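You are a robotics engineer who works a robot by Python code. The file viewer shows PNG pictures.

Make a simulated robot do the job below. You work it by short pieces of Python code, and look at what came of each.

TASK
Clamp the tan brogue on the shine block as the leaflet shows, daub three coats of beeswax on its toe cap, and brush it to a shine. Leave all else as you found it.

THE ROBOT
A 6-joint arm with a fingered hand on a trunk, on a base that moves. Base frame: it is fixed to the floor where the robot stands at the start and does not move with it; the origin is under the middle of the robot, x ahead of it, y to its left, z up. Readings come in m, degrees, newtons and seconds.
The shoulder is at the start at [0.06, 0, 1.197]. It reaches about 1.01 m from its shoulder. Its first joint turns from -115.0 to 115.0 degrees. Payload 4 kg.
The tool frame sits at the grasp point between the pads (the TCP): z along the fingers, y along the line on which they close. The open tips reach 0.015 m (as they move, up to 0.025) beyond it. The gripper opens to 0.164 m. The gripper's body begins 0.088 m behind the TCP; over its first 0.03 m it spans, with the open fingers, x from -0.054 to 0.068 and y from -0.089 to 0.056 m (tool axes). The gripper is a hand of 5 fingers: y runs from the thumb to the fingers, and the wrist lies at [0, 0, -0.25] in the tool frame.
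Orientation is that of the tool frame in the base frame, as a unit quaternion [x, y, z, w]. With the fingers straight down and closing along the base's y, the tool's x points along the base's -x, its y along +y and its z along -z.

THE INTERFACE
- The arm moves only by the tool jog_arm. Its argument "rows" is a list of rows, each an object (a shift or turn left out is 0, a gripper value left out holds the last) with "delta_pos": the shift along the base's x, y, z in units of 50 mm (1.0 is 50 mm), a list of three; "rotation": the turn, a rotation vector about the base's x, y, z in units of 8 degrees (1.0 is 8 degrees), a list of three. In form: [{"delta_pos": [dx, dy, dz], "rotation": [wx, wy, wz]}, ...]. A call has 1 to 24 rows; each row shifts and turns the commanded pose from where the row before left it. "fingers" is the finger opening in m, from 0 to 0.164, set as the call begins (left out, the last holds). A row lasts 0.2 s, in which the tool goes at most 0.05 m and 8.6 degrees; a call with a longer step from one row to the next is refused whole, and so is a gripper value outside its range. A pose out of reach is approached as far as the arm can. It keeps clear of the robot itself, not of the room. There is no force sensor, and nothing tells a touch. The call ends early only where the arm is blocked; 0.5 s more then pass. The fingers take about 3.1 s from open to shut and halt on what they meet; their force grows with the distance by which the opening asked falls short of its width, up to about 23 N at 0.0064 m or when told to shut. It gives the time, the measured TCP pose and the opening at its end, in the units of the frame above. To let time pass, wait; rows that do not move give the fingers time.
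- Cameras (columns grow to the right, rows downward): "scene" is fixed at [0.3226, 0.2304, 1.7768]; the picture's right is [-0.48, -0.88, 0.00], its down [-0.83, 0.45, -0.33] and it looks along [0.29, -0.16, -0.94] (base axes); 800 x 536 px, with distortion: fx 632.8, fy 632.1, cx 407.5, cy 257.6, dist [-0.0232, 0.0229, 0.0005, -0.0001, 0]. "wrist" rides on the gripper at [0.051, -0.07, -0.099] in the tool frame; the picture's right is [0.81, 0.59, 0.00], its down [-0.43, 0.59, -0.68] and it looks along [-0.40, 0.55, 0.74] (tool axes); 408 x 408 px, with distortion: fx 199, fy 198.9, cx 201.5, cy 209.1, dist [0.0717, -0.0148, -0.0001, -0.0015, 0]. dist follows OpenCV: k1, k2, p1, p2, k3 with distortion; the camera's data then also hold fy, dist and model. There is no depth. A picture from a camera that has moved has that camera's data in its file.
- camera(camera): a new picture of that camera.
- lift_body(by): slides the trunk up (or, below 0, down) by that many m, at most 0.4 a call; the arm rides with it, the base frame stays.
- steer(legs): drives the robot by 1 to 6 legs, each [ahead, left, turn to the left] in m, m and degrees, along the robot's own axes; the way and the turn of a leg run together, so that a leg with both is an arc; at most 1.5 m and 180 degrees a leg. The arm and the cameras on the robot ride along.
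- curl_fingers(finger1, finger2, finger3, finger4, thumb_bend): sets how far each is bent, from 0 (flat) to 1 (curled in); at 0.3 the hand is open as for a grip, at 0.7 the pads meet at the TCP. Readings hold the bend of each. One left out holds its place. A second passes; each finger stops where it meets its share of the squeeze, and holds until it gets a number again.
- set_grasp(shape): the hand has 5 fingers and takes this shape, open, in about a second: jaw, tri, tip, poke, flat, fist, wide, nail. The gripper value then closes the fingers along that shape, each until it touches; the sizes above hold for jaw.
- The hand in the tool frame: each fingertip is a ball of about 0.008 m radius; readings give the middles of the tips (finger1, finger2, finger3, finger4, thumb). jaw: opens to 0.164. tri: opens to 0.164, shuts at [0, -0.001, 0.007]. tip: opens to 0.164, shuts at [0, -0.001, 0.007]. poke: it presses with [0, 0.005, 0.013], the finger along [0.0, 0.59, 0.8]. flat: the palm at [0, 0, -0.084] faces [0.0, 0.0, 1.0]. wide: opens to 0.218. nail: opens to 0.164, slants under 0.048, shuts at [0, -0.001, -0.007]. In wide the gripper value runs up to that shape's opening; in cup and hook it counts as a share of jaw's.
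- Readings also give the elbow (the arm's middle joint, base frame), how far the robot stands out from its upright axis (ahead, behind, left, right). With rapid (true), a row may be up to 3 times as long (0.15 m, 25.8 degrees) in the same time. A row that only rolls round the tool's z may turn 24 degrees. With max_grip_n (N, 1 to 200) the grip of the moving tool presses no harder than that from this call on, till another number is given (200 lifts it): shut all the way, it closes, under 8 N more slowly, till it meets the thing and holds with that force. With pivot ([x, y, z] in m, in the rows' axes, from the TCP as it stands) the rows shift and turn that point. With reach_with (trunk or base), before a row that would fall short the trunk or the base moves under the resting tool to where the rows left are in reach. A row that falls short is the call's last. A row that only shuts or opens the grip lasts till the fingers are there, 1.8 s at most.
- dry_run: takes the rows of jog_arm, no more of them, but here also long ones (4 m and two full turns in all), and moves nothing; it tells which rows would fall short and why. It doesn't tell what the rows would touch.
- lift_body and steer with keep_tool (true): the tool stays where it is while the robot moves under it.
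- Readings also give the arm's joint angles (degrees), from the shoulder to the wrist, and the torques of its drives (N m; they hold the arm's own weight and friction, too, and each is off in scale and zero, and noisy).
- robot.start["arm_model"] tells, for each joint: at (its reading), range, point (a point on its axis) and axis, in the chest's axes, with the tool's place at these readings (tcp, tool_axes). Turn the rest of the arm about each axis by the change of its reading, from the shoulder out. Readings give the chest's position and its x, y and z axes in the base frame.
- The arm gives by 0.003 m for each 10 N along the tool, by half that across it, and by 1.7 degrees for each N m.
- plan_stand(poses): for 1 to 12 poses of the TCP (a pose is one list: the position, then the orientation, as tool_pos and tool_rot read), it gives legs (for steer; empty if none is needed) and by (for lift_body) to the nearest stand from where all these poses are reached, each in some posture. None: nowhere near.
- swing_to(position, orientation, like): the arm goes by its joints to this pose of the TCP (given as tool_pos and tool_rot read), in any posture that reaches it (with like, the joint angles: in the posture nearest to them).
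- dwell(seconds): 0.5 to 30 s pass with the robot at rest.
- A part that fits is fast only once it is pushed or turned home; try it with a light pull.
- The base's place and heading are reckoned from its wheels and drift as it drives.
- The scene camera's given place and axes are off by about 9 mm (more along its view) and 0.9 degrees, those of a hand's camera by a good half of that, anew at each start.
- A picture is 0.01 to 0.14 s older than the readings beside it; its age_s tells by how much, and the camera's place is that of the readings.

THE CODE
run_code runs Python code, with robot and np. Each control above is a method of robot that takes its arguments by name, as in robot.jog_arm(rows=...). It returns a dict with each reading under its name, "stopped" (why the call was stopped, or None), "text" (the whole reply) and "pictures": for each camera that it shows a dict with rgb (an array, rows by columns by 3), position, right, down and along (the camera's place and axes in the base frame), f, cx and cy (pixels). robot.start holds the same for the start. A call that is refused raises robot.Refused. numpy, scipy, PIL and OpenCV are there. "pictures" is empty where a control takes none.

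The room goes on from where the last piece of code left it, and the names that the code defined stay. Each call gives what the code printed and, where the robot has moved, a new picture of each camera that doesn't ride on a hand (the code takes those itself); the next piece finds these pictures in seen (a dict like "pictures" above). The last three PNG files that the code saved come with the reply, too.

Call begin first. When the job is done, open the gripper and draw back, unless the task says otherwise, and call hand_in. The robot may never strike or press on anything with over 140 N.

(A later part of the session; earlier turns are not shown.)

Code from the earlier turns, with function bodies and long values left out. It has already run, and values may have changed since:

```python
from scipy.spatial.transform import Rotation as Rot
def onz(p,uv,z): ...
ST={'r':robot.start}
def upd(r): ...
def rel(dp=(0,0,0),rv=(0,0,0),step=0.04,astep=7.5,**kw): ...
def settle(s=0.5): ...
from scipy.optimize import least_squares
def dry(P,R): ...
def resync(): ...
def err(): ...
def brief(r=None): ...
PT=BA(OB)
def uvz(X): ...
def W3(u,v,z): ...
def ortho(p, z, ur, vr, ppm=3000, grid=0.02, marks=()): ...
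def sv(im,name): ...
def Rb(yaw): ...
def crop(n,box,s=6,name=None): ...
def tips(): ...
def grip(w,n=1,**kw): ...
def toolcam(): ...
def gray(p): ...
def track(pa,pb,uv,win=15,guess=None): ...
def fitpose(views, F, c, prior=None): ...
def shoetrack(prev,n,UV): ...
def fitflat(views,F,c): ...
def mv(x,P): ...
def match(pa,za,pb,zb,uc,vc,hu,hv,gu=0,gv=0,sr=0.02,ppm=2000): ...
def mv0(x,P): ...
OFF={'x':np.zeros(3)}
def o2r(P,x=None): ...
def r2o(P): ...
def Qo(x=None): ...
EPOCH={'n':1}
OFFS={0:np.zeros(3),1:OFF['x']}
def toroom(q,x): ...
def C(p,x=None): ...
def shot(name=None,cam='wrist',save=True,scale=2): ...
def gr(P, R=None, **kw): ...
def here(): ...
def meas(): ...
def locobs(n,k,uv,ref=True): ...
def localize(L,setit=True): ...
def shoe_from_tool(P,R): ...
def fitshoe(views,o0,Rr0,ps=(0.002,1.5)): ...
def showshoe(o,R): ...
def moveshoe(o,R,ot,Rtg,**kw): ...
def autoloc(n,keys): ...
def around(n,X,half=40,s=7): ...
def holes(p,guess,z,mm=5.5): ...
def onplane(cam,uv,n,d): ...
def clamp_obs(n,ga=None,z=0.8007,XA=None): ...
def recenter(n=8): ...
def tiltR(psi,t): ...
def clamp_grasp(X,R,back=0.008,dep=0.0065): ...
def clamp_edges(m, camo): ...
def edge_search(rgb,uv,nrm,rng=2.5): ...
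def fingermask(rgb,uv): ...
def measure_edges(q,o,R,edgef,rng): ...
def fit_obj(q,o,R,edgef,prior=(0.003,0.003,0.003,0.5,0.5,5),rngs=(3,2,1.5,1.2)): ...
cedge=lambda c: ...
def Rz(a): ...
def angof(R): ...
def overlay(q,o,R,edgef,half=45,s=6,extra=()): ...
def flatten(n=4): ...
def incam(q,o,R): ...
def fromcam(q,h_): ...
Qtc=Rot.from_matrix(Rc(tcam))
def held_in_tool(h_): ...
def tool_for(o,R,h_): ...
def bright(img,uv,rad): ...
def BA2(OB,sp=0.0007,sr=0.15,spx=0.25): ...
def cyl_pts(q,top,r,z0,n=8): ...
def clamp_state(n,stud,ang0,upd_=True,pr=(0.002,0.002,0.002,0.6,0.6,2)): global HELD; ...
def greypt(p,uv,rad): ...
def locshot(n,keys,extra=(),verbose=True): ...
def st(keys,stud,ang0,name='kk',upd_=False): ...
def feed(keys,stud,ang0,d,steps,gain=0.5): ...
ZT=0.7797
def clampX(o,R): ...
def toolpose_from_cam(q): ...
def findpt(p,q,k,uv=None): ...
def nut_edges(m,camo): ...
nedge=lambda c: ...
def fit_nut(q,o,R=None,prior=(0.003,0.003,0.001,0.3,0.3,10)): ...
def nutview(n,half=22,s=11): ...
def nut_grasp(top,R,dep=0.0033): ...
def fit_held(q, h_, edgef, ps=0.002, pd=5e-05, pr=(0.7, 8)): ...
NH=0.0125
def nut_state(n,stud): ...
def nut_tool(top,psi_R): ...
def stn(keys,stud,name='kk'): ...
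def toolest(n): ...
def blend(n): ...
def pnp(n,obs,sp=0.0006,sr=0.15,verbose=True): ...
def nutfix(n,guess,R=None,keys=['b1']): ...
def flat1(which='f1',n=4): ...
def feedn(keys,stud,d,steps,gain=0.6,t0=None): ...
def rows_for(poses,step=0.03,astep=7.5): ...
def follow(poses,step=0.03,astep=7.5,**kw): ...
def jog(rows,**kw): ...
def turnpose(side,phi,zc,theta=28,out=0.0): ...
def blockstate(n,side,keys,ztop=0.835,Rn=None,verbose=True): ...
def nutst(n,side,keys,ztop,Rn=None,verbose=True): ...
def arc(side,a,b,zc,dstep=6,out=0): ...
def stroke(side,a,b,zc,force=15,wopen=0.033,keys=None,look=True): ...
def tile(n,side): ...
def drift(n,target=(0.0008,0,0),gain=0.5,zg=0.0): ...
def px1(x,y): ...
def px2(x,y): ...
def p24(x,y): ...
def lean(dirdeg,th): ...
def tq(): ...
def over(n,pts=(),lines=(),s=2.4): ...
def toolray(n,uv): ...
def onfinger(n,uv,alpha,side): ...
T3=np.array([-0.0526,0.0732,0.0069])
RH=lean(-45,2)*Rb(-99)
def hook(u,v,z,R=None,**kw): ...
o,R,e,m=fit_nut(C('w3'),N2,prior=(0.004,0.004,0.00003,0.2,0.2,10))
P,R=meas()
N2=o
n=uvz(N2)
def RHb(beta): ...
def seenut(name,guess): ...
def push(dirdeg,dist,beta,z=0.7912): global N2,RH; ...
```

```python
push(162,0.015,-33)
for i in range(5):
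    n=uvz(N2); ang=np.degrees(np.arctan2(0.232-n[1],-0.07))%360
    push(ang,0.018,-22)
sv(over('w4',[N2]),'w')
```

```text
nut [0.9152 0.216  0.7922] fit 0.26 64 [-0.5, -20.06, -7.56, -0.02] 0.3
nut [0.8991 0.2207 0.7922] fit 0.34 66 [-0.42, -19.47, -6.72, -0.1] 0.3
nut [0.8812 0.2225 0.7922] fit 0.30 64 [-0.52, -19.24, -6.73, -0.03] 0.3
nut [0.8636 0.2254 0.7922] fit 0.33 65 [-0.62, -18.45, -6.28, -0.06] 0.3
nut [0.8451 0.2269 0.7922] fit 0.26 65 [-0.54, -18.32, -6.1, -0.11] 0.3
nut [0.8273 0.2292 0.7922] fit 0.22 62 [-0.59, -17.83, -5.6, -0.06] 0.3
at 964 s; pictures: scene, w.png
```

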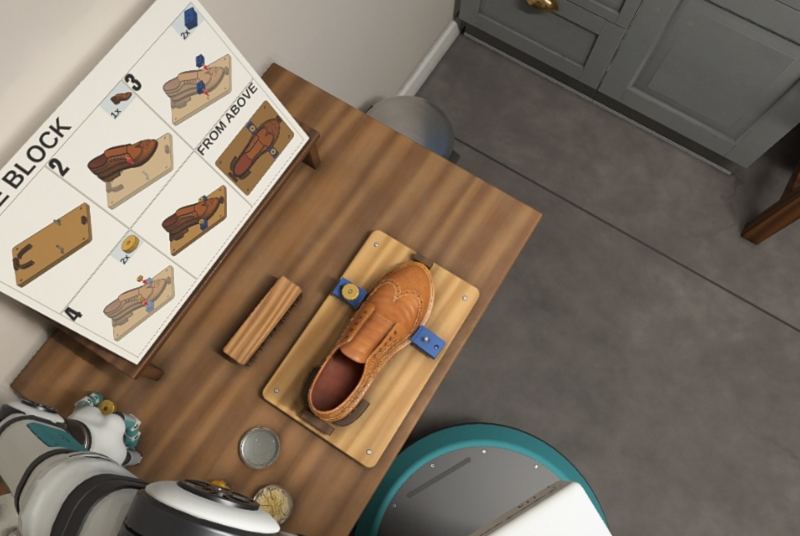

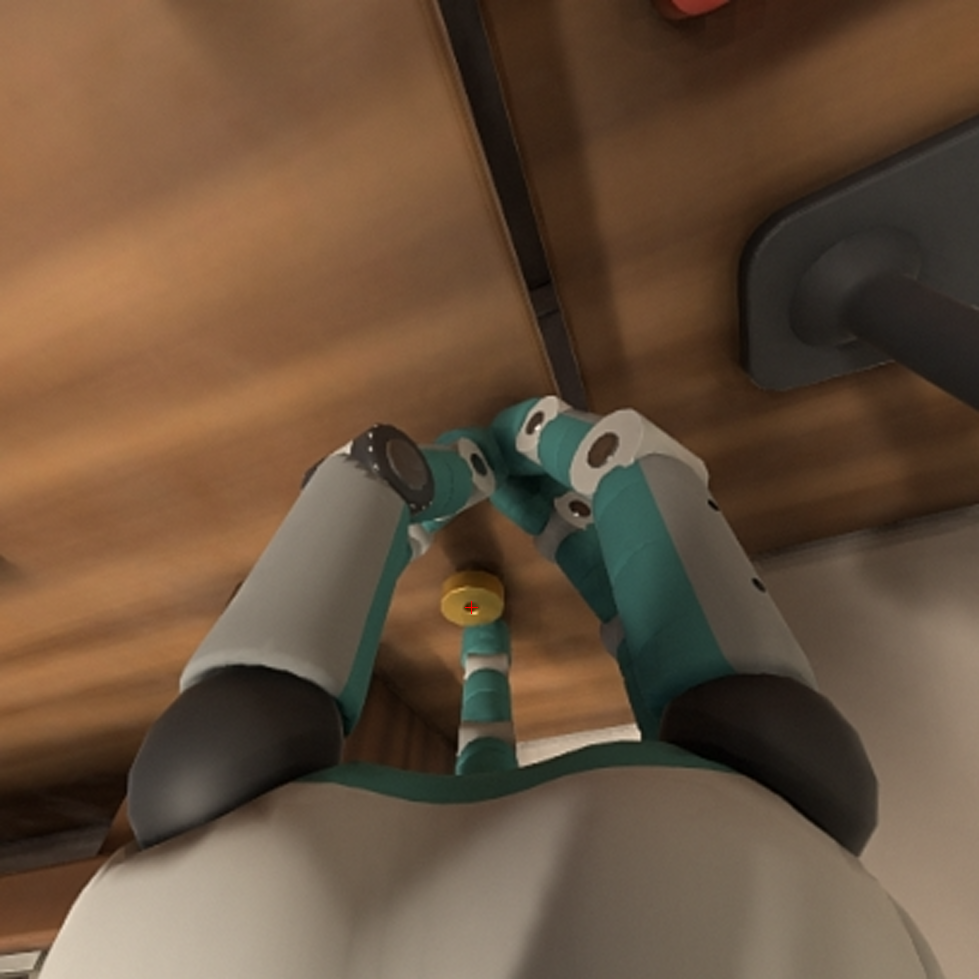

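```python
for i in range(4):
    n=uvz(N2); ang=np.degrees(np.arctan2(0.226-n[1],-0.07))%360
    push(ang,0.0165,-22)
n=uvz(N2); hook(n[0]+0.028,n[1],0.7912,step=0.005); hook(n[0]+0.028,n[1],0.83,step=0.012); hook(n[0]+0.03,n[1]-0.01,0.94)
r=upd(robot.set_grasp(shape='tip')); grip(0.038,max_grip_n=12); brief(); print(ST['r']['bend'])
```

```text
nut [0.8104 0.2284 0.7922] fit 0.22 61 [-0.5, -17.09, -5.49, -0.15] 0.3
nut [0.7958 0.2247 0.7922] fit 0.25 62 [-0.33, -16.98, -5.5, -0.09] 0.3
nut [0.7796 0.2247 0.7922] fit 0.23 63 [-0.35, -16.95, -4.57, -0.16] 0.3
nut [0.7659 0.2239 0.7922] fit 0.24 63 [-0.61, -15.86, -4.64, -0.09] 0.3
t 984.5 pos [0.5076 0.5596 0.9492] yaw -47.5 err [-0.9  1.7 -0.8] [ 0.   0.1 -0.1] w 0.038 j [-42.7, 30.9, 0.0, 98.7, 1.6, 52.0, -0.4] 
[0.07, 0.61, 0.61, 0.09, 0.61]
at 984 s; pictures: scene
```

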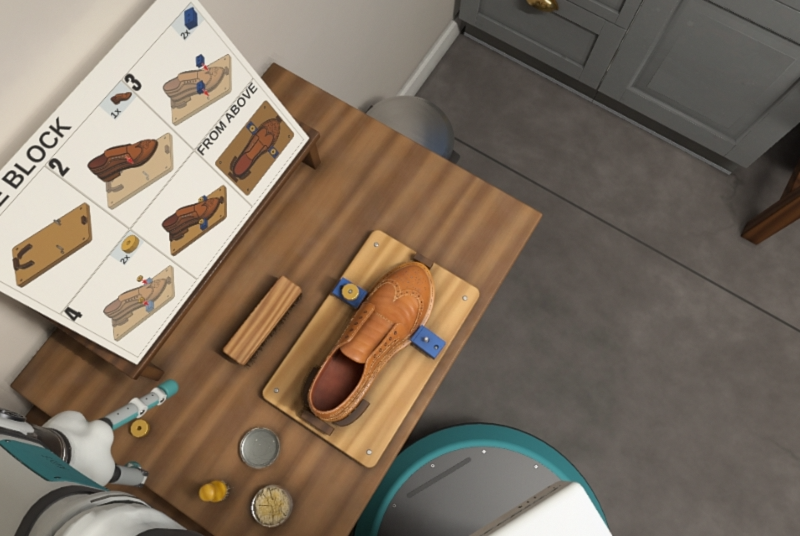

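```python
Rg=tiltR(2,-6); flatten()
Pg=nut_grasp(N2,Rg)
gr(W3(0.72,0.23,0.95),Rg); gr(Pg+W3(-0.005,0,0.06),Rg,step=0.025); gr(Pg+W3(0,0,0.025),Rg,step=0.015); print(tq())
def nfix(name):
    global N2
    o,R,e,m=seenut(name,N2); N2=o; Pt,Rtl=toolpose_from_cam(C(name)); dl=nut_grasp(o,Rg)-Pt; print(uvz(o),'to go',(uvz(dl)*1000).round(2),'fit %.2f'%e,m,'err',err()[0].round(1),tq()); return o,R,dl
o,R,dl=nfix('x1'); rel(dl*[1,1,0]+[0,0,-0.011],step=0.006); settle(); o,R,dl=nfix('x2')
sv(np.hstack([over('x1',[N2]),over('x2',[N2])]),'w')
```

```text
bend [0.0, 0.61, 0.61, 0.0, 0.6]
[-0.31, -16.86, -5.44, -0.24]
[0.7646 0.2241 0.7923] to go [ -0.85  -1.45 -25.93] fit 0.17 57 err [-0.9  1.9  0.8] [-0.31, -16.86, -5.44, -0.24]
[0.7652 0.223  0.7923] to go [  0.26   0.74 -15.33] fit 0.20 60 err [-1.   1.1  0.8] [-0.68, -16.83, -5.28, -0.29]
at 993 s; pictures: scene, w.png
```

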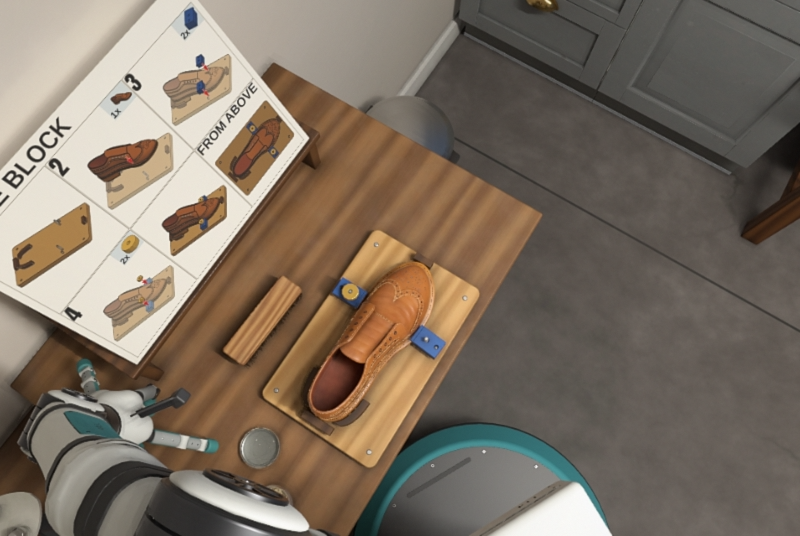

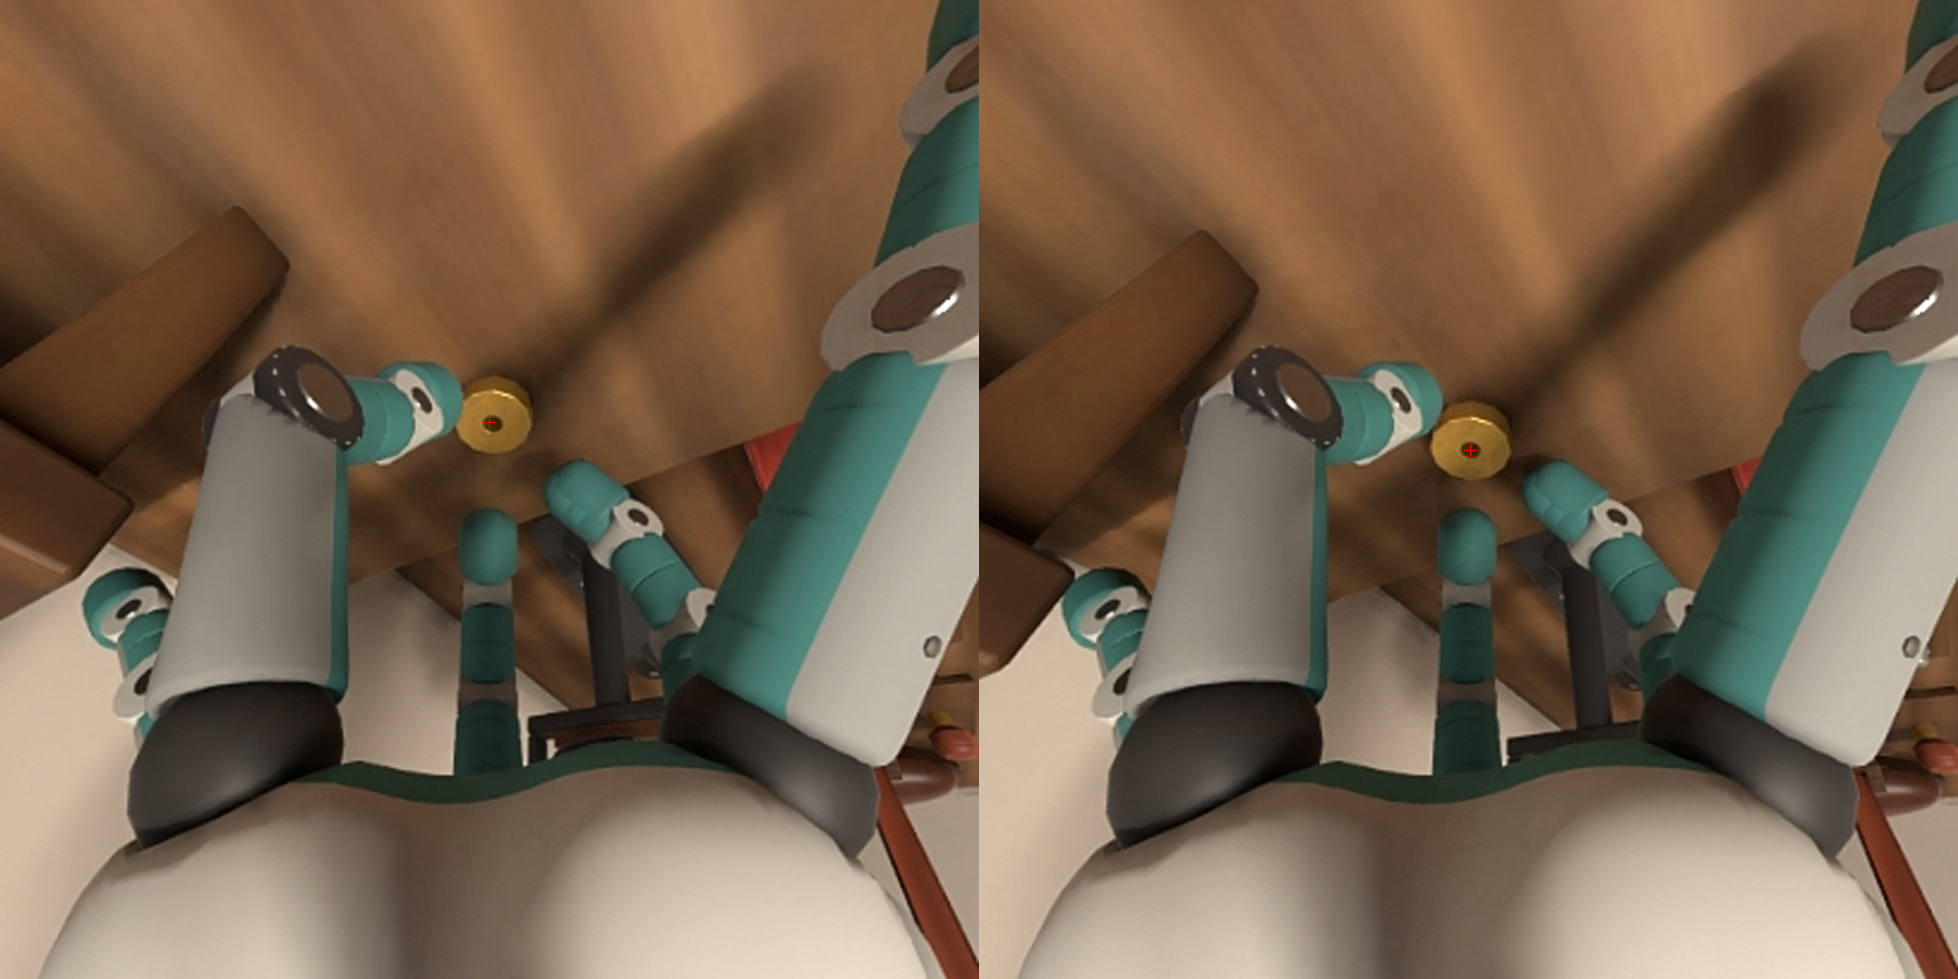

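```python
rel(dl*[0.5,0.5,0]+[0,0,-0.009],step=0.004); settle(); o,R,dl=nfix('x3')
rel(dl*[0.5,0.5,0]+[0,0,-0.0045],step=0.003); settle(); o,R,dl=nfix('x4'); print(ST['r']['bend'], here()[0][2])
sv(over('x4',[N2]),'w')
```

```text
[0.7654 0.224  0.7923] to go [ 0.19  0.15 -5.74] fit 0.23 64 err [-1.4  1.3  0.2] [-0.27, -17.1, -5.12, -0.24]
[0.7647 0.2253 0.7923] to go [ 0.5  -1.08 -1.41] fit 0.16 64 err [-1.5  1.6  0.9] [-0.7, -15.87, -4.76, -0.26]
[0.0, 0.62, 0.61, 0.0, 0.6] 0.7954135325439493
at 996 s; pictures: scene, w.png
```

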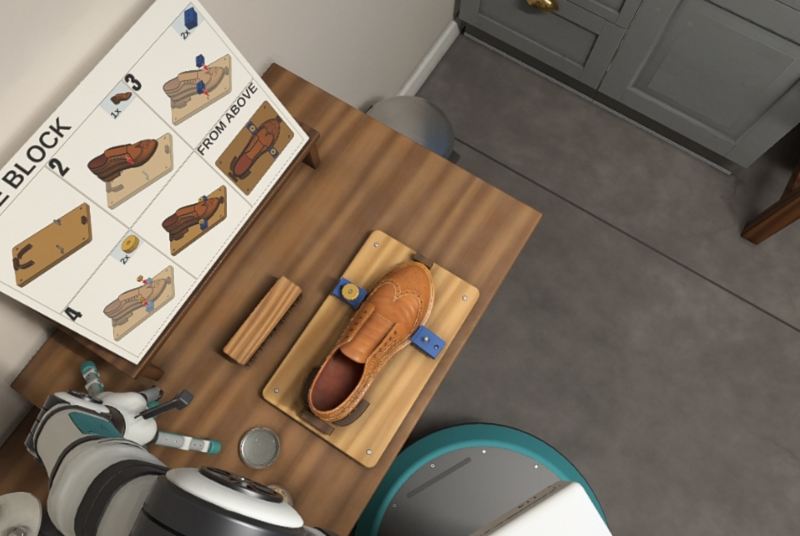

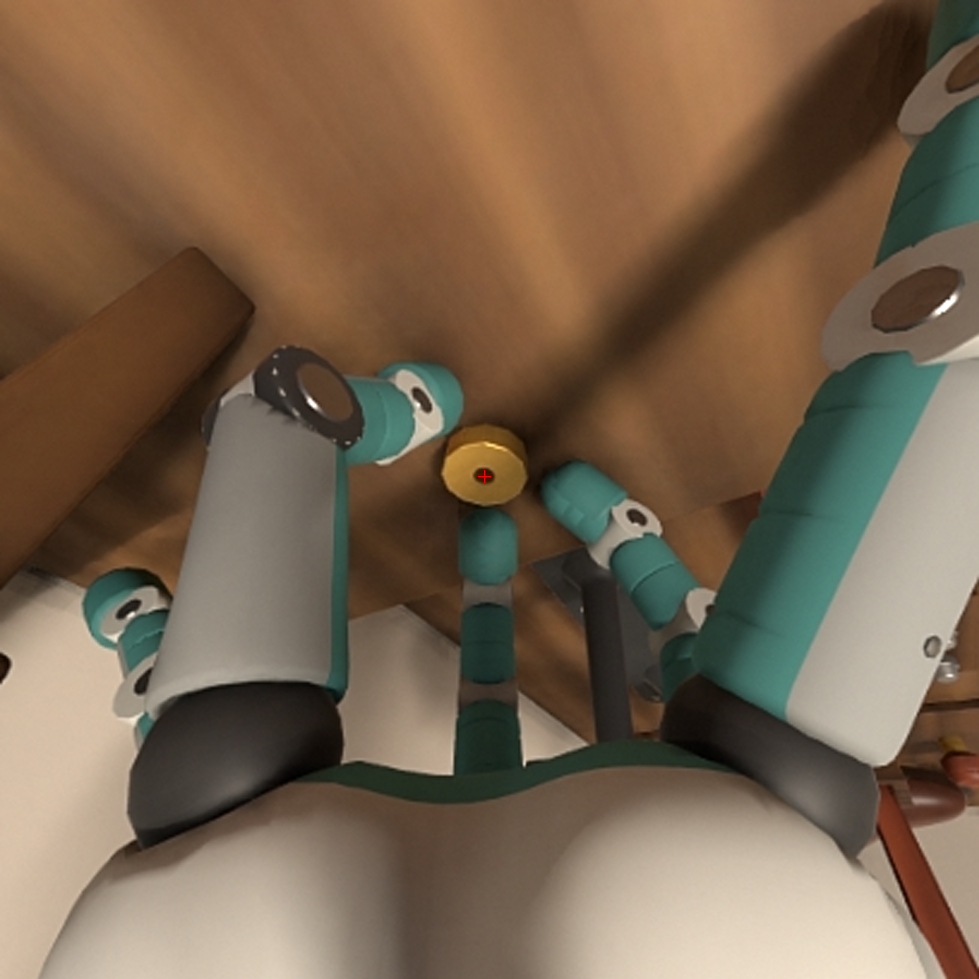

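```python
rel(W3(0.0003,-0.0006,0.0003),step=0.003); settle()
grip(0.016,max_grip_n=12); settle(); print(ST['r']['width'],ST['r']['bend'],tq()); print(tips())
shot('x5',save=False); q=C('x5'); o,R,e,m=fit_nut(q,N2,prior=(0.003,0.003,0.0003,1,1,10)); print(uvz(o),e,m); HELD=incam(q,o,R); print(held_in_tool(HELD)[0])
for i in range(2): rel([0,0,0.006],step=0.003)
rel([0,0,0.03],step=0.01); settle(); print(ST['r']['width'],ST['r']['bend'])
shot('x6',save=False); q=C('x6'); o,R,e,sl=fit_held(q,HELD,nedge); print('slip',sl,e,'tilt',np.degrees(uvz(R.apply([0,0,1]))[:2])); 
sv(np.hstack([crop('x5',(160,150,250,240),8),crop('x6',(160,150,250,240),8)]),'w')
```

```text
0.0251 [0.2, 0.66, 0.66, 0.22, 0.64] [-0.88, -16.6, -5.76, -0.51]
[[ 0.0964 -0.0315  0.0003]
 [ 0.0108  0.0136  0.0044]
 [-0.011   0.0144  0.0047]
 [-0.0944 -0.03    0.0028]
 [-0.0007 -0.0185  0.0049]]
[0.7633 0.2225 0.7945] 0.14511261135456796 43
[ 0.0004 -0.001   0.0031]
0.0245 [0.27, 0.66, 0.66, 0.23, 0.64]
slip [-0.1697  0.092  -0.0275] 0.13433502725912572 tilt [-2.1237 -1.701 ]
at 1002 s; pictures: scene, w.png
```

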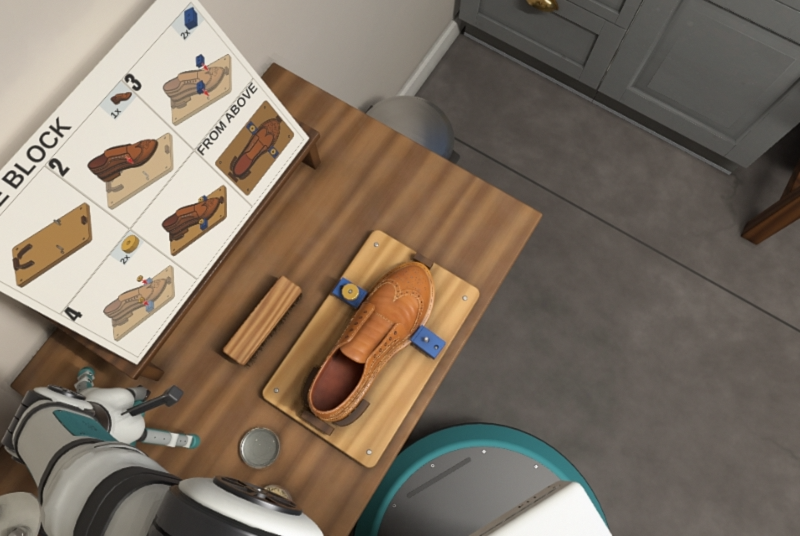

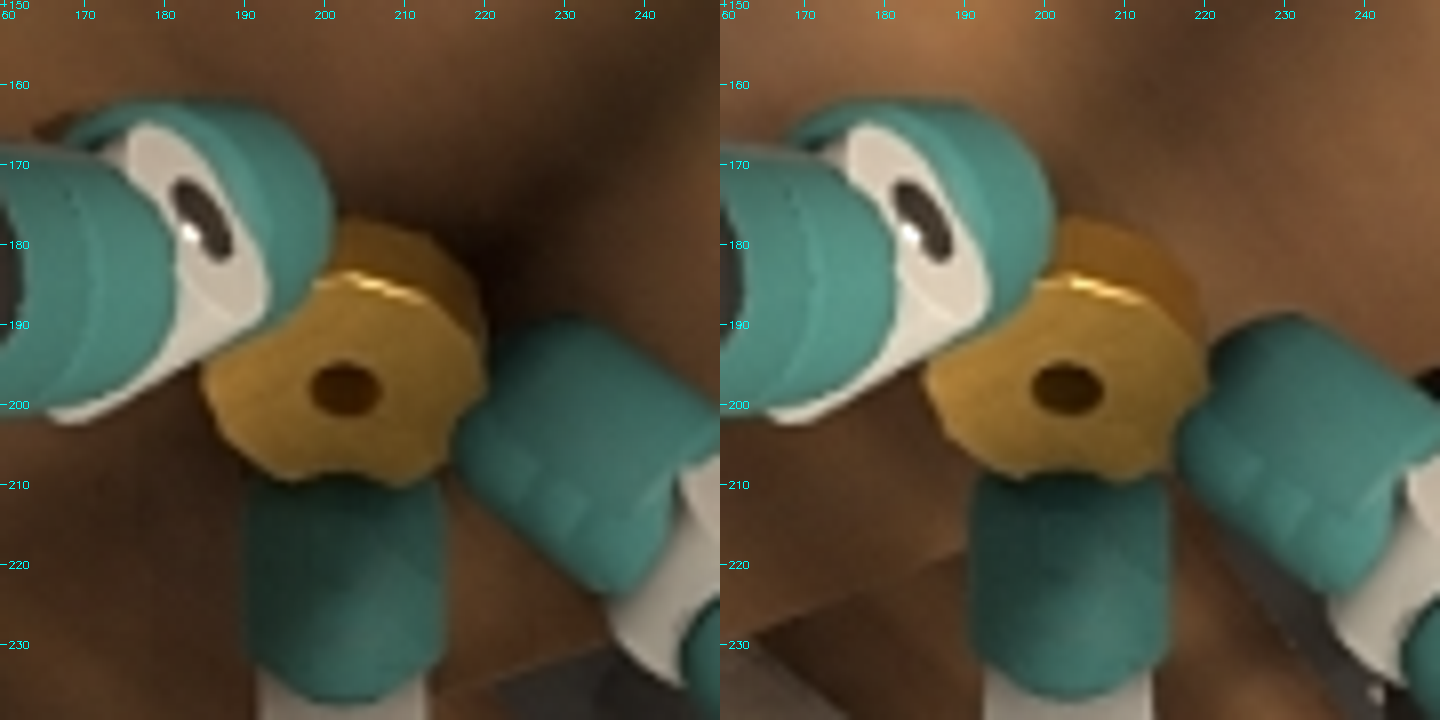

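```python
o0,R0=fromcam(C('x6'),HELD)
o,R,e,m=fit_obj(C('x6'),o0,R0,nedge,prior=(0.003,0.003,0.003,1,1,8),rngs=(2,1.5,1.2)); print(held_in_tool(incam(C('x6'),o,R))[0],e,m)
AM=robot.start['arm_model']
def fk(j):
    R=Rot.identity(); t=np.zeros(3)
    for i in range(7):
        ax=np.array(AM['axis'][i]); 
        if np.linalg.norm(ax)<0.5: continue
        Q=Rot.from_rotvec(ax/np.linalg.norm(ax)*(j[i]-AM['at'][i]),degrees=True); p=np.array(AM['point'][i])
        t=t+R.apply(p-Q.apply(p)); R=R*Q
    return R.apply(AM['tcp'])+t,R*Rot.from_matrix(np.array(AM['tool_axes']).T)
def ik(P,R,base,zs,head=0,j0=None):
    H=Rz(head); Pl=H.inv().apply(P-W3(base[0],base[1],zs)); Rl=H.inv()*R
    j0=np.array(j0 if j0 is not None else [0,40,0,100,0,40,-90.]); idx=[0,1,3,4,5,6]
    def f(x):
        j=np.zeros(7); j[idx]=x; p,Q=fk(j); return np.r_[(p-Pl)*5,(Q*Rl.inv()).as_rotvec()]
    s=least_squares(f,j0[idx]); j=np.zeros(7); j[idx]=s.x; return j,np.abs(s.fun).max()
print(ST['r']['chest position'],ST['r']['joint angles'],ik(*meas(),uvz(np.r_[ST['r']['robot x, y, heading'][:2],0])[:2],ST['r']['chest position'][2],0.3))
for base,zs in [((0.135,0.137),1.0),((0.074,0.137),1.05),((0.0,0.137),1.05),((0.0,0.137),0.98),((-0.1,0.137),1.05),((0.0,0.25),1.05),((-0.05,0.2),1.0),((0.05,0.3),1.05)]:
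    j0=None; out=[]
    for phi in (45,30,15,0,-15):
        j0,e=ik(*turnpose('B',phi,0.833),base,zs,0,j0); out.append(np.round(j0[[0,1,3,4,5,6]]).astype(int).tolist())
    print(base,zs,out)
```

```text
[ 0.0009 -0.0013  0.0024] 0.12084371816511714 43
[0.0529, 0.1842, 1.1441] [-40.0, 44.1, 0.0, 95.7, -1.5, 34.1, -78.9] (array([-40.0002,  44.7327,   0.    ,  94.867 ,  -1.282 ,  34.4632, -79.0074]), np.float64(6.754173609291314e-12))
(0.135, 0.137) 1.0 [[29, 6, 134, 35, 52, -199], [29, 2, 139, 41, 46, -190], [28, -2, 144, 46, 38, -180], [26, -6, 148, 49, 30, -167], [21, -10, 151, 47, 21, -149]]
(0.074, 0.137) 1.05 [[21, 18, 128, 41, 45, -200], [21, 14, 133, 49, 38, -193], [20, 11, 138, 57, 30, -186], [17, 8, 142, 66, 21, -178], [12, 6, 145, 75, 12, -170]]
(0.0, 0.137) 1.05 [[14, 24, 119, 42, 45, -192], [14, 20, 124, 48, 37, -184], [12, 17, 129, 55, 28, -175], [9, 15, 133, 61, 19, -165], [5, 13, 135, 60, 10, -148]]
(0.0, 0.137) 0.98 [[14, 16, 117, 37, 52, -184], [14, 12, 123, 40, 44, -173], [12, 8, 128, 42, 35, -160], [9, 5, 131, 40, 26, -143], [5, 3, 134, 28, 18, -115]]
(-0.1, 0.137) 1.05 [[7, 33, 103, 40, 46, -181], [6, 29, 109, 44, 37, -171], [4, 27, 114, 47, 28, -160], [1, 24, 118, 46, 19, -143], [-2, 23, 120, 28, 11, -110]]
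(0.0, 0.25) 1.05 [[23, 34, 102, 35, 54, -192], [23, 30, 108, 41, 45, -184], [22, 27, 114, 46, 36, -175], [20, 24, 119, 50, 27, -164], [17, 21, 122, 51, 18, -149]]
(-0.05, 0.2) 1.0 [[16, 28, 102, 35, 55, -183], [15, 24, 108, 39, 46, -173], [14, 21, 114, 41, 37, -161], [11, 18, 118, 40, 28, -145], [8, 16, 121, 31, 20, -120]]
(0.05, 0.3) 1.05 [[30, 35, 99, 33, 58, -197], [31, 31, 106, 38, 49, -188], [30, 28, 112, 44, 41, -180], [29, 25, 117, 49, 32, -170], [26, 22, 121, 52, 23, -158]]
at 1002 s; pictures: none, as the robot has not moved
```

```python
for base,zs in [((0.0,0.0),1.0),((0.0,-0.1),1.0),((-0.08,-0.1),1.0),((-0.08,0.0),1.0),((-0.08,-0.2),1.0),((-0.15,-0.1),1.0),((-0.15,-0.1),0.95),((-0.15,0.0),0.97),((0.0,-0.25),1.0)]:
    j0=None; out=[]
    for phi in (45,30,15,0,-15):
        j0,e=ik(*turnpose('B',phi,0.833),base,zs,0,j0); out.append(np.round(j0[[0,1,3,4,5,6]]).astype(int).tolist())
    print(base,zs,out, np.round(ik(W3(0.467,-0.1185,0.84),Rg,base,zs)[0]))
```

```text
(0.0, 0.0) 1.0 [[-1, 8, 132, 44, 40, -179], [-3, 4, 137, 48, 31, -167], [-7, 1, 140, 47, 22, -150], [-12, -1, 143, 35, 14, -121], [-17, -2, 143, -9, 11, -60]] [ -15.    8.    0.  127.    3.   40. -107.]
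(0.0, -0.1) 1.0 [[-16, 3, 138, 48, 32, -169], [-20, 0, 142, 48, 23, -153], [-25, -2, 144, 37, 15, -125], [-30, -3, 145, -4, 10, -66], [-36, -2, 144, -40, 16, -13]] [-30.   6.   0. 129.   0.  39. -91.]
(-0.08, -0.1) 1.0 [[-19, 13, 124, 44, 33, -163], [-21, 11, 128, 43, 24, -146], [-25, 9, 131, 32, 16, -119], [-30, 8, 131, -3, 12, -68], [-34, 9, 130, -34, 17, -20]] [-29.  17.   0. 114.   0.  43. -91.]
(-0.08, 0.0) 1.0 [[-6, 17, 119, 42, 40, -171], [-8, 14, 124, 44, 31, -158], [-11, 11, 127, 41, 22, -140], [-15, 10, 130, 25, 15, -108], [-19, 9, 130, -12, 13, -55]] [ -17.   18.    0.  113.    2.   43. -104.]
(-0.08, -0.2) 1.0 [[-32, 13, 125, 43, 27, -150], [-36, 11, 128, 35, 18, -126], [-40, 10, 129, 7, 13, -82], [-44, 10, 129, -28, 16, -31], [-48, 12, 126, -42, 24, -1]] [-41.  19.   0. 112.  -2.  43. -78.]
(-0.15, -0.1) 1.0 [[-20, 22, 111, 40, 36, -156], [-23, 20, 115, 38, 27, -139], [-26, 18, 118, 26, 19, -112], [-30, 17, 119, -2, 16, -69], [-33, 18, 118, -28, 20, -28]] [-29.  26.   0. 100.   0.  47. -91.]
(-0.15, -0.1) 0.95 [[-20, 18, 110, 35, 41, -150], [-23, 15, 114, 31, 32, -132], [-26, 13, 116, 19, 25, -105], [-30, 12, 117, -1, 23, -70], [-33, 13, 116, -21, 26, -35]] [-29.  23.   0.  98.   0.  53. -91.]
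(-0.15, 0.0) 0.97 [[-9, 23, 105, 37, 45, -161], [-11, 19, 110, 36, 36, -147], [-14, 17, 114, 30, 28, -126], [-17, 15, 116, 15, 22, -96], [-21, 15, 116, -10, 21, -57]] [ -19.   25.    0.   97.    2.   52. -103.]
(0.0, -0.25) 1.0 [[-42, 3, 138, 45, 21, -144], [-46, 1, 140, 27, 13, -109], [-51, 1, 140, -19, 12, -47], [-56, 3, 138, -43, 19, -6], [-60, 5, 135, -47, 28, 15]] [-51.  10.   0. 124.  -3.  41. -68.]
at 1002 s; pictures: none, as the robot has not moved
```

```python
for base,zs in [((-0.05,-0.05),0.92),((-0.08,-0.03),0.93),((-0.03,-0.05),0.90)]:
    j0=None; out=[]
    for phi in (45,30,15,0,-15):
        j0,e=ik(*turnpose('B',phi,0.833),base,zs,0,j0); out.append(np.round(j0[[0,1,3,4,5,6]]).astype(int).tolist())
    print(base,zs,out, np.round(ik(W3(0.467,-0.1185,0.84),Rg,base,zs)[0]),np.round(ik(W3(0.467,-0.1185,0.96),Rg,base,zs)[0]))
ims=[np.clip(ortho(C(n),0.0,(-1.5,0.5),(-1.0,1.0),300,0.2)*1.5,0,255).astype(np.uint8) for n in ('b3','b4','t9')]
sv(np.hstack(ims),'o')
```

```text
(-0.05, -0.05) 0.92 [[-11, 3, 124, 36, 46, -158], [-13, -1, 128, 33, 37, -141], [-17, -4, 131, 25, 30, -117], [-22, -5, 132, 7, 25, -85], [-27, -5, 132, -14, 26, -48]] [-23.   6.   0. 115.   1.  52. -98.] [-23.   0.   0. 104.   1.  69. -98.]
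(-0.08, -0.03) 0.93 [[-10, 9, 118, 36, 46, -160], [-12, 5, 123, 34, 37, -144], [-15, 2, 126, 27, 29, -121], [-19, 1, 128, 11, 24, -90], [-24, 1, 127, -12, 24, -52]] [ -21.   12.    0.  110.    1.   52. -100.] [ -21.    6.    0.  100.    1.   69. -100.]
(-0.03, -0.05) 0.9 [[-10, -2, 126, 34, 48, -157], [-13, -6, 130, 32, 40, -139], [-17, -9, 133, 23, 33, -116], [-21, -10, 134, 7, 29, -84], [-27, -10, 134, -12, 29, -50]] [-23.   2.   0. 118.   1.  55. -98.] [-23.  -3.   0. 106.   1.  72. -98.]
at 1002 s; pictures: o.png
```

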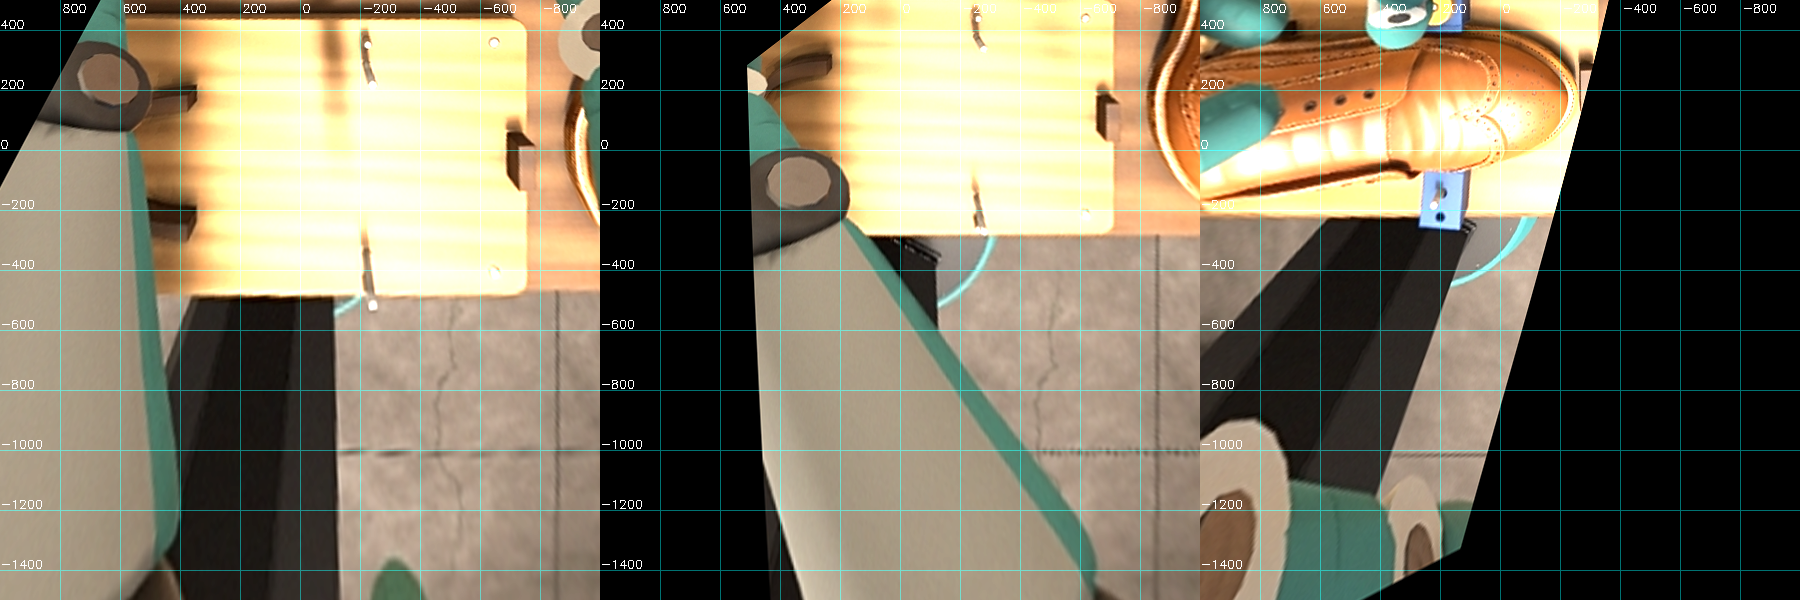

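```python
P,R=here(); gr(P+W3(-0.02,0,0.10),R,step=0.025); gr(W3(0.70,0.10,0.98),Rg,step=0.03)
r=upd(robot.steer(legs=[[-0.10,-0.24,0]])); print(r['stopped'],r['robot x, y, heading'])
EPOCH['n']=3; OFF['x']=OFF['x'].copy(); OFFS[3]=OFF['x']; settle(); resync()
r=upd(robot.lift_body(by=-0.19,keep_tool=True)); settle(); resync(); brief(); print(ST['r']['chest position'],uvz(meas()[0]),ST['r']['bend'])
gr(W3(0.49,-0.12,0.975),Rg,step=0.02); shot('y1',save=False)
sv(over('y1',[PT[k] for k in ['b1','b2','b3','b4','studB','cB']]),'w')
```

```text
None [-0.0515, -0.0558, 0.6]
t 1011.6 pos [0.4665 0.1901 0.9811] yaw 30.8 err [0. 0. 0.] [0. 0. 0.] w 0.0246 j [-27.4, 7.9, 0.0, 97.5, 0.5, 68.5, -92.9] 
[-0.0459, -0.0529, 0.9557] [ 0.4998 -0.056   0.9811] [0.27, 0.66, 0.66, 0.23, 0.64]
at 1013 s; pictures: scene, w.png
```

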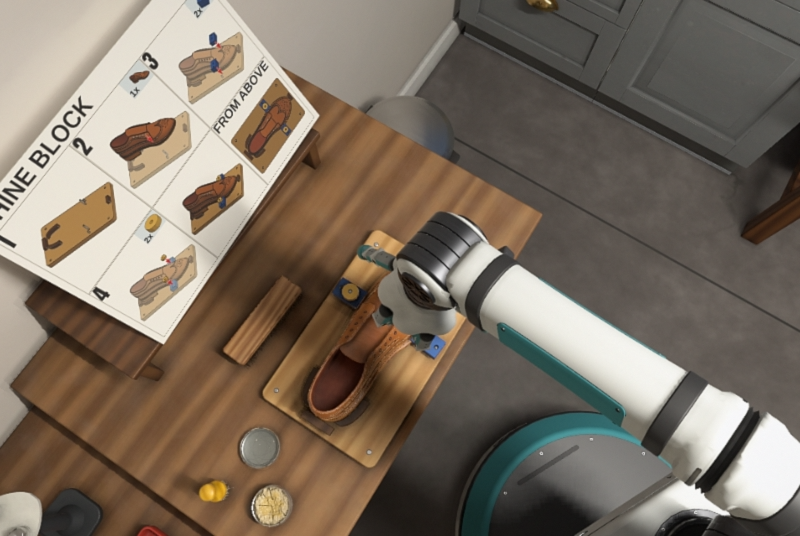

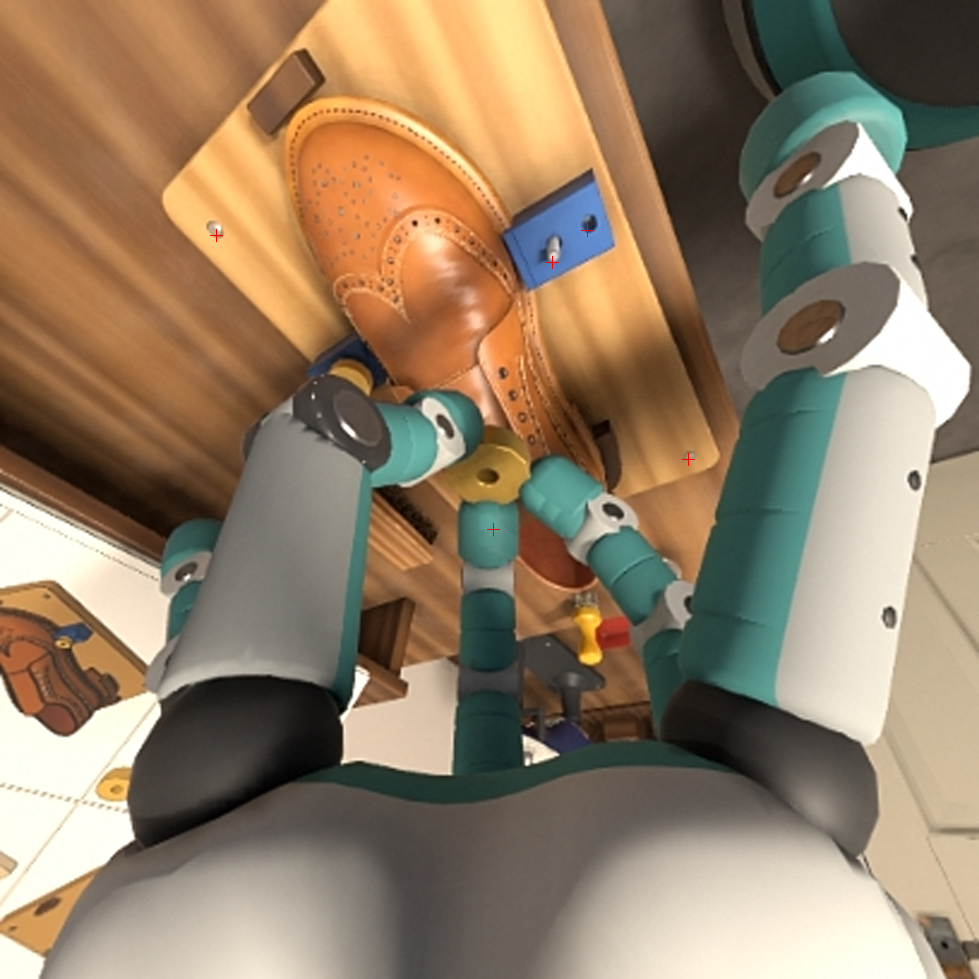

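```python
shot('s7','scene',save=False)
a=crop('S0',(0,0,340,400),2); b=crop('s7',(0,0,340,400),2)
sv(np.hstack([a,b]),'lf')
qs=C('S0'); q7=C('s7')
for nm,pa,pb in [('BL',(137.5,364),(163,344)),('BR',(308.5,139),(319.5,117))]:
    print(nm,uvz(onz(qs,pa,0.885)[0]).round(4),uvz(onz(q7,pb,0.885)[0]).round(4))
```

```text
BL [0.7892 0.1411 0.885 ] [0.7767 0.0994 0.885 ]
BR [ 0.7896 -0.2811  0.885 ] [ 0.7976 -0.3231  0.885 ]
at 1013 s; pictures: lf.png
```

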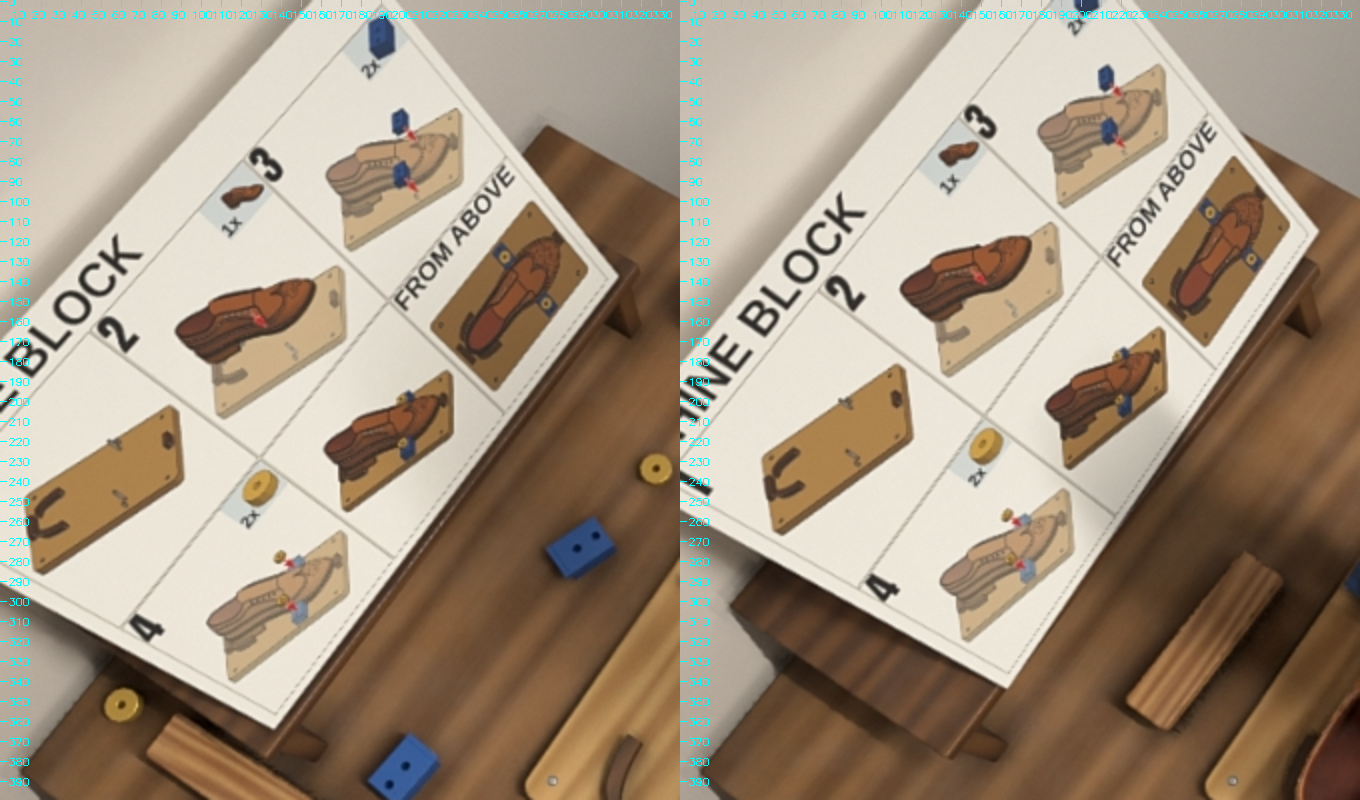

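```python
L=autoloc('y1',['b1','b3','cB']); localize(L)
flat1('f4')
gr(W3(0.462,-0.125,0.925),Rg,step=0.02); shot('y2',save=False); 
L+=autoloc('y2',['b1','b3','cB']); localize(L); recenter(1)
q=locshot('y2',['b1','b2','b3','cB'])
o0,R0=fromcam(q,HELD); o,R,e,m=fit_obj(q,o0,R0,nedge,prior=(0.002,0.002,0.002,1.5,1.5,8),rngs=(2,1.5,1.2)); print(held_in_tool(incam(q,o,R))[0],e,m,'tilt',np.degrees(uvz(R.apply([0,0,1]))[:2]))
print(tips(),ST['r']['width'])
sv(over('y2',[PT[k] for k in ['b1','b2','b3','b4','studB','cB']]),'w')
```

```text
off [0.8016 1.0071] -0.001354086784247338 sd [0.8513 0.8262] 0.17307423016674658 res [0.0, 0.7, 0.3]
bend [0.27, 0.66, 0.65, 0.02, 0.64]
off [0.4619 0.8736] -0.0559596915185974 sd [0.5967 0.5711] 0.12400484221695526 res [0.1, 0.6, 0.3, 0.1, 0.7, 0.2]
recenter [ 0.74 -2.28 -0.6   0.06 -0.04 -0.26]
 pnp [-0.5 -0.1  0.3] [ 0.04  0.1  -0.09] res [0.15 0.22 0.17 0.21]
[ 0.0012 -0.0018  0.0018] 0.18229986576662743 41 tilt [-1.1993  0.5017]
[[ 0.0887 -0.0282  0.0036]
 [ 0.01    0.0146  0.0052]
 [-0.0105  0.0145  0.006 ]
 [-0.1112 -0.0359 -0.0097]
 [ 0.0003 -0.016   0.0046]] 0.0753
at 1018 s; pictures: scene, w.png
```

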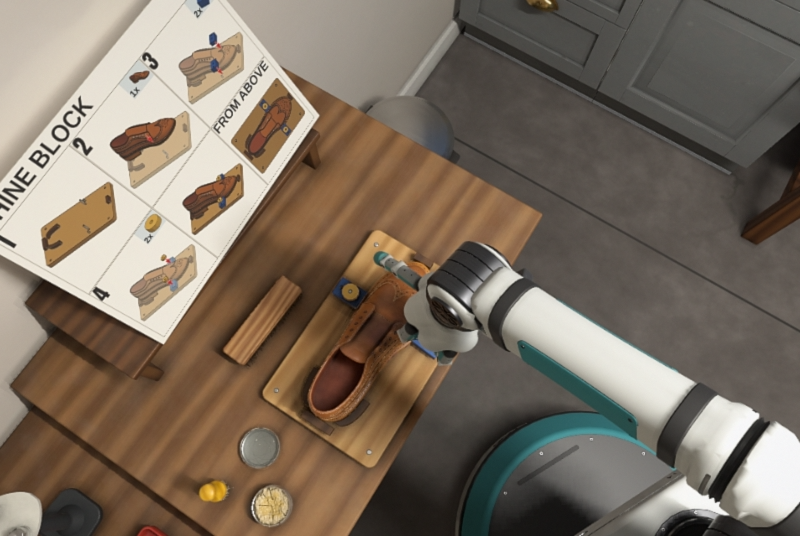

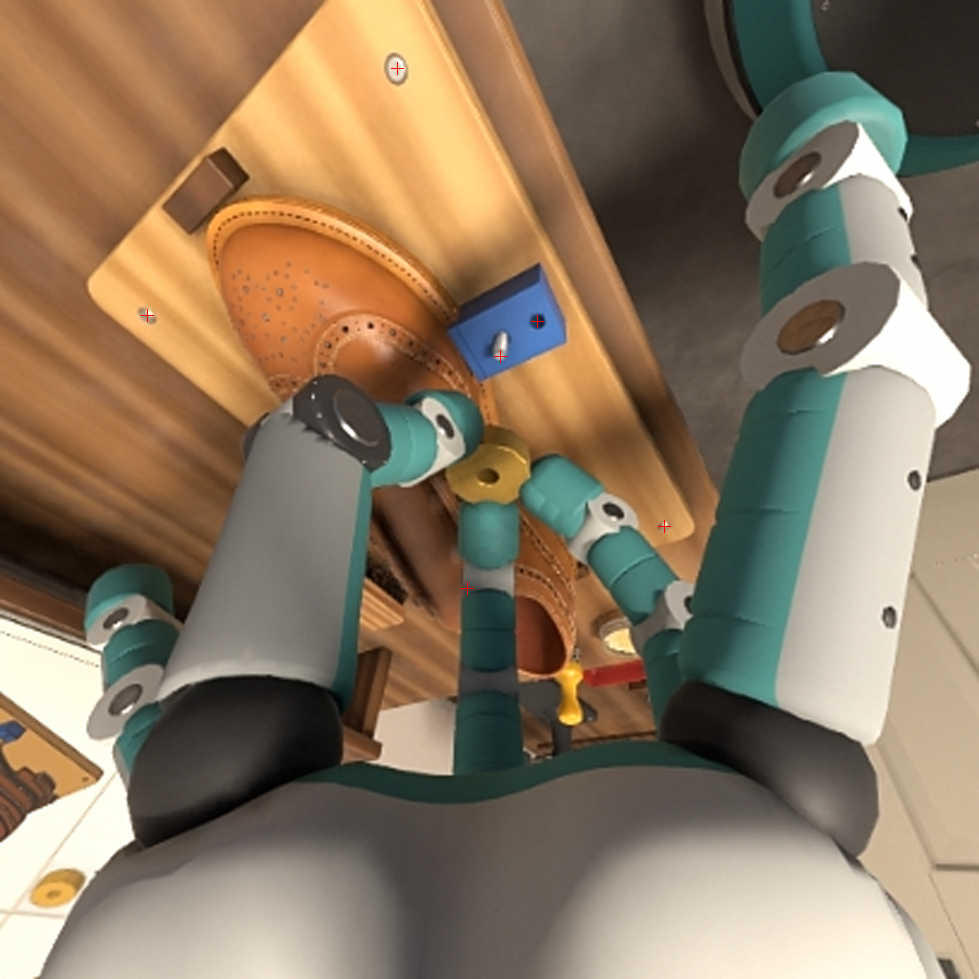

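```python
o,R,e,sl=fit_held(q,HELD,nedge); h_=incam(q,o,R)
zt=held_in_tool(h_)[0][2]; dz=(Qtc.apply(h_[0]))[2]; s=1+(0.0035-zt)/dz; HELD=(h_[0]*s,h_[1]); print(held_in_tool(HELD)[0])
KB=['b1','b2','b3','cB']
t0=tq()
top=PT['studB']+[0,0,NH+0.02]; gr(nut_tool(top,Rg)+W3(-0.004,0,0.01),Rg,step=0.012); print(tq(),ST['r']['bend'])
top=PT['studB']+[0,0,NH+0.008]; gr(nut_tool(top,Rg),Rg,step=0.006); print(tq(),ST['r']['bend'])
d=stn(KB,'studB','y3'); locshot('y3',KB)
sv(over('y3',[PT[k] for k in ['b1','b2','b3','b4','studB','cB']]),'w')
```

```text
[ 0.0005 -0.0007  0.0035]
[-0.41, -10.48, -8.16, -0.27] [0.27, 0.66, 0.65, 0.02, 0.64]
[-0.34, -10.79, -7.66, -0.26] [0.27, 0.66, 0.65, 0.02, 0.64]
y3 nut bottom - stud top [0.54 1.53 9.  ] ang 23.7 tilt [-2.  -0.7] slip [0.   0.01 0.01] fit 0.21 cmdz 0.8560 j2,4,7 [-10.79, -7.66, -0.02]
 lost b3
 pnp [0.3 0.4 0.3] [ 0.06  0.1  -0.15] res [0.09 0.22 0.4 ]
at 1022 s; pictures: scene, w.png
```

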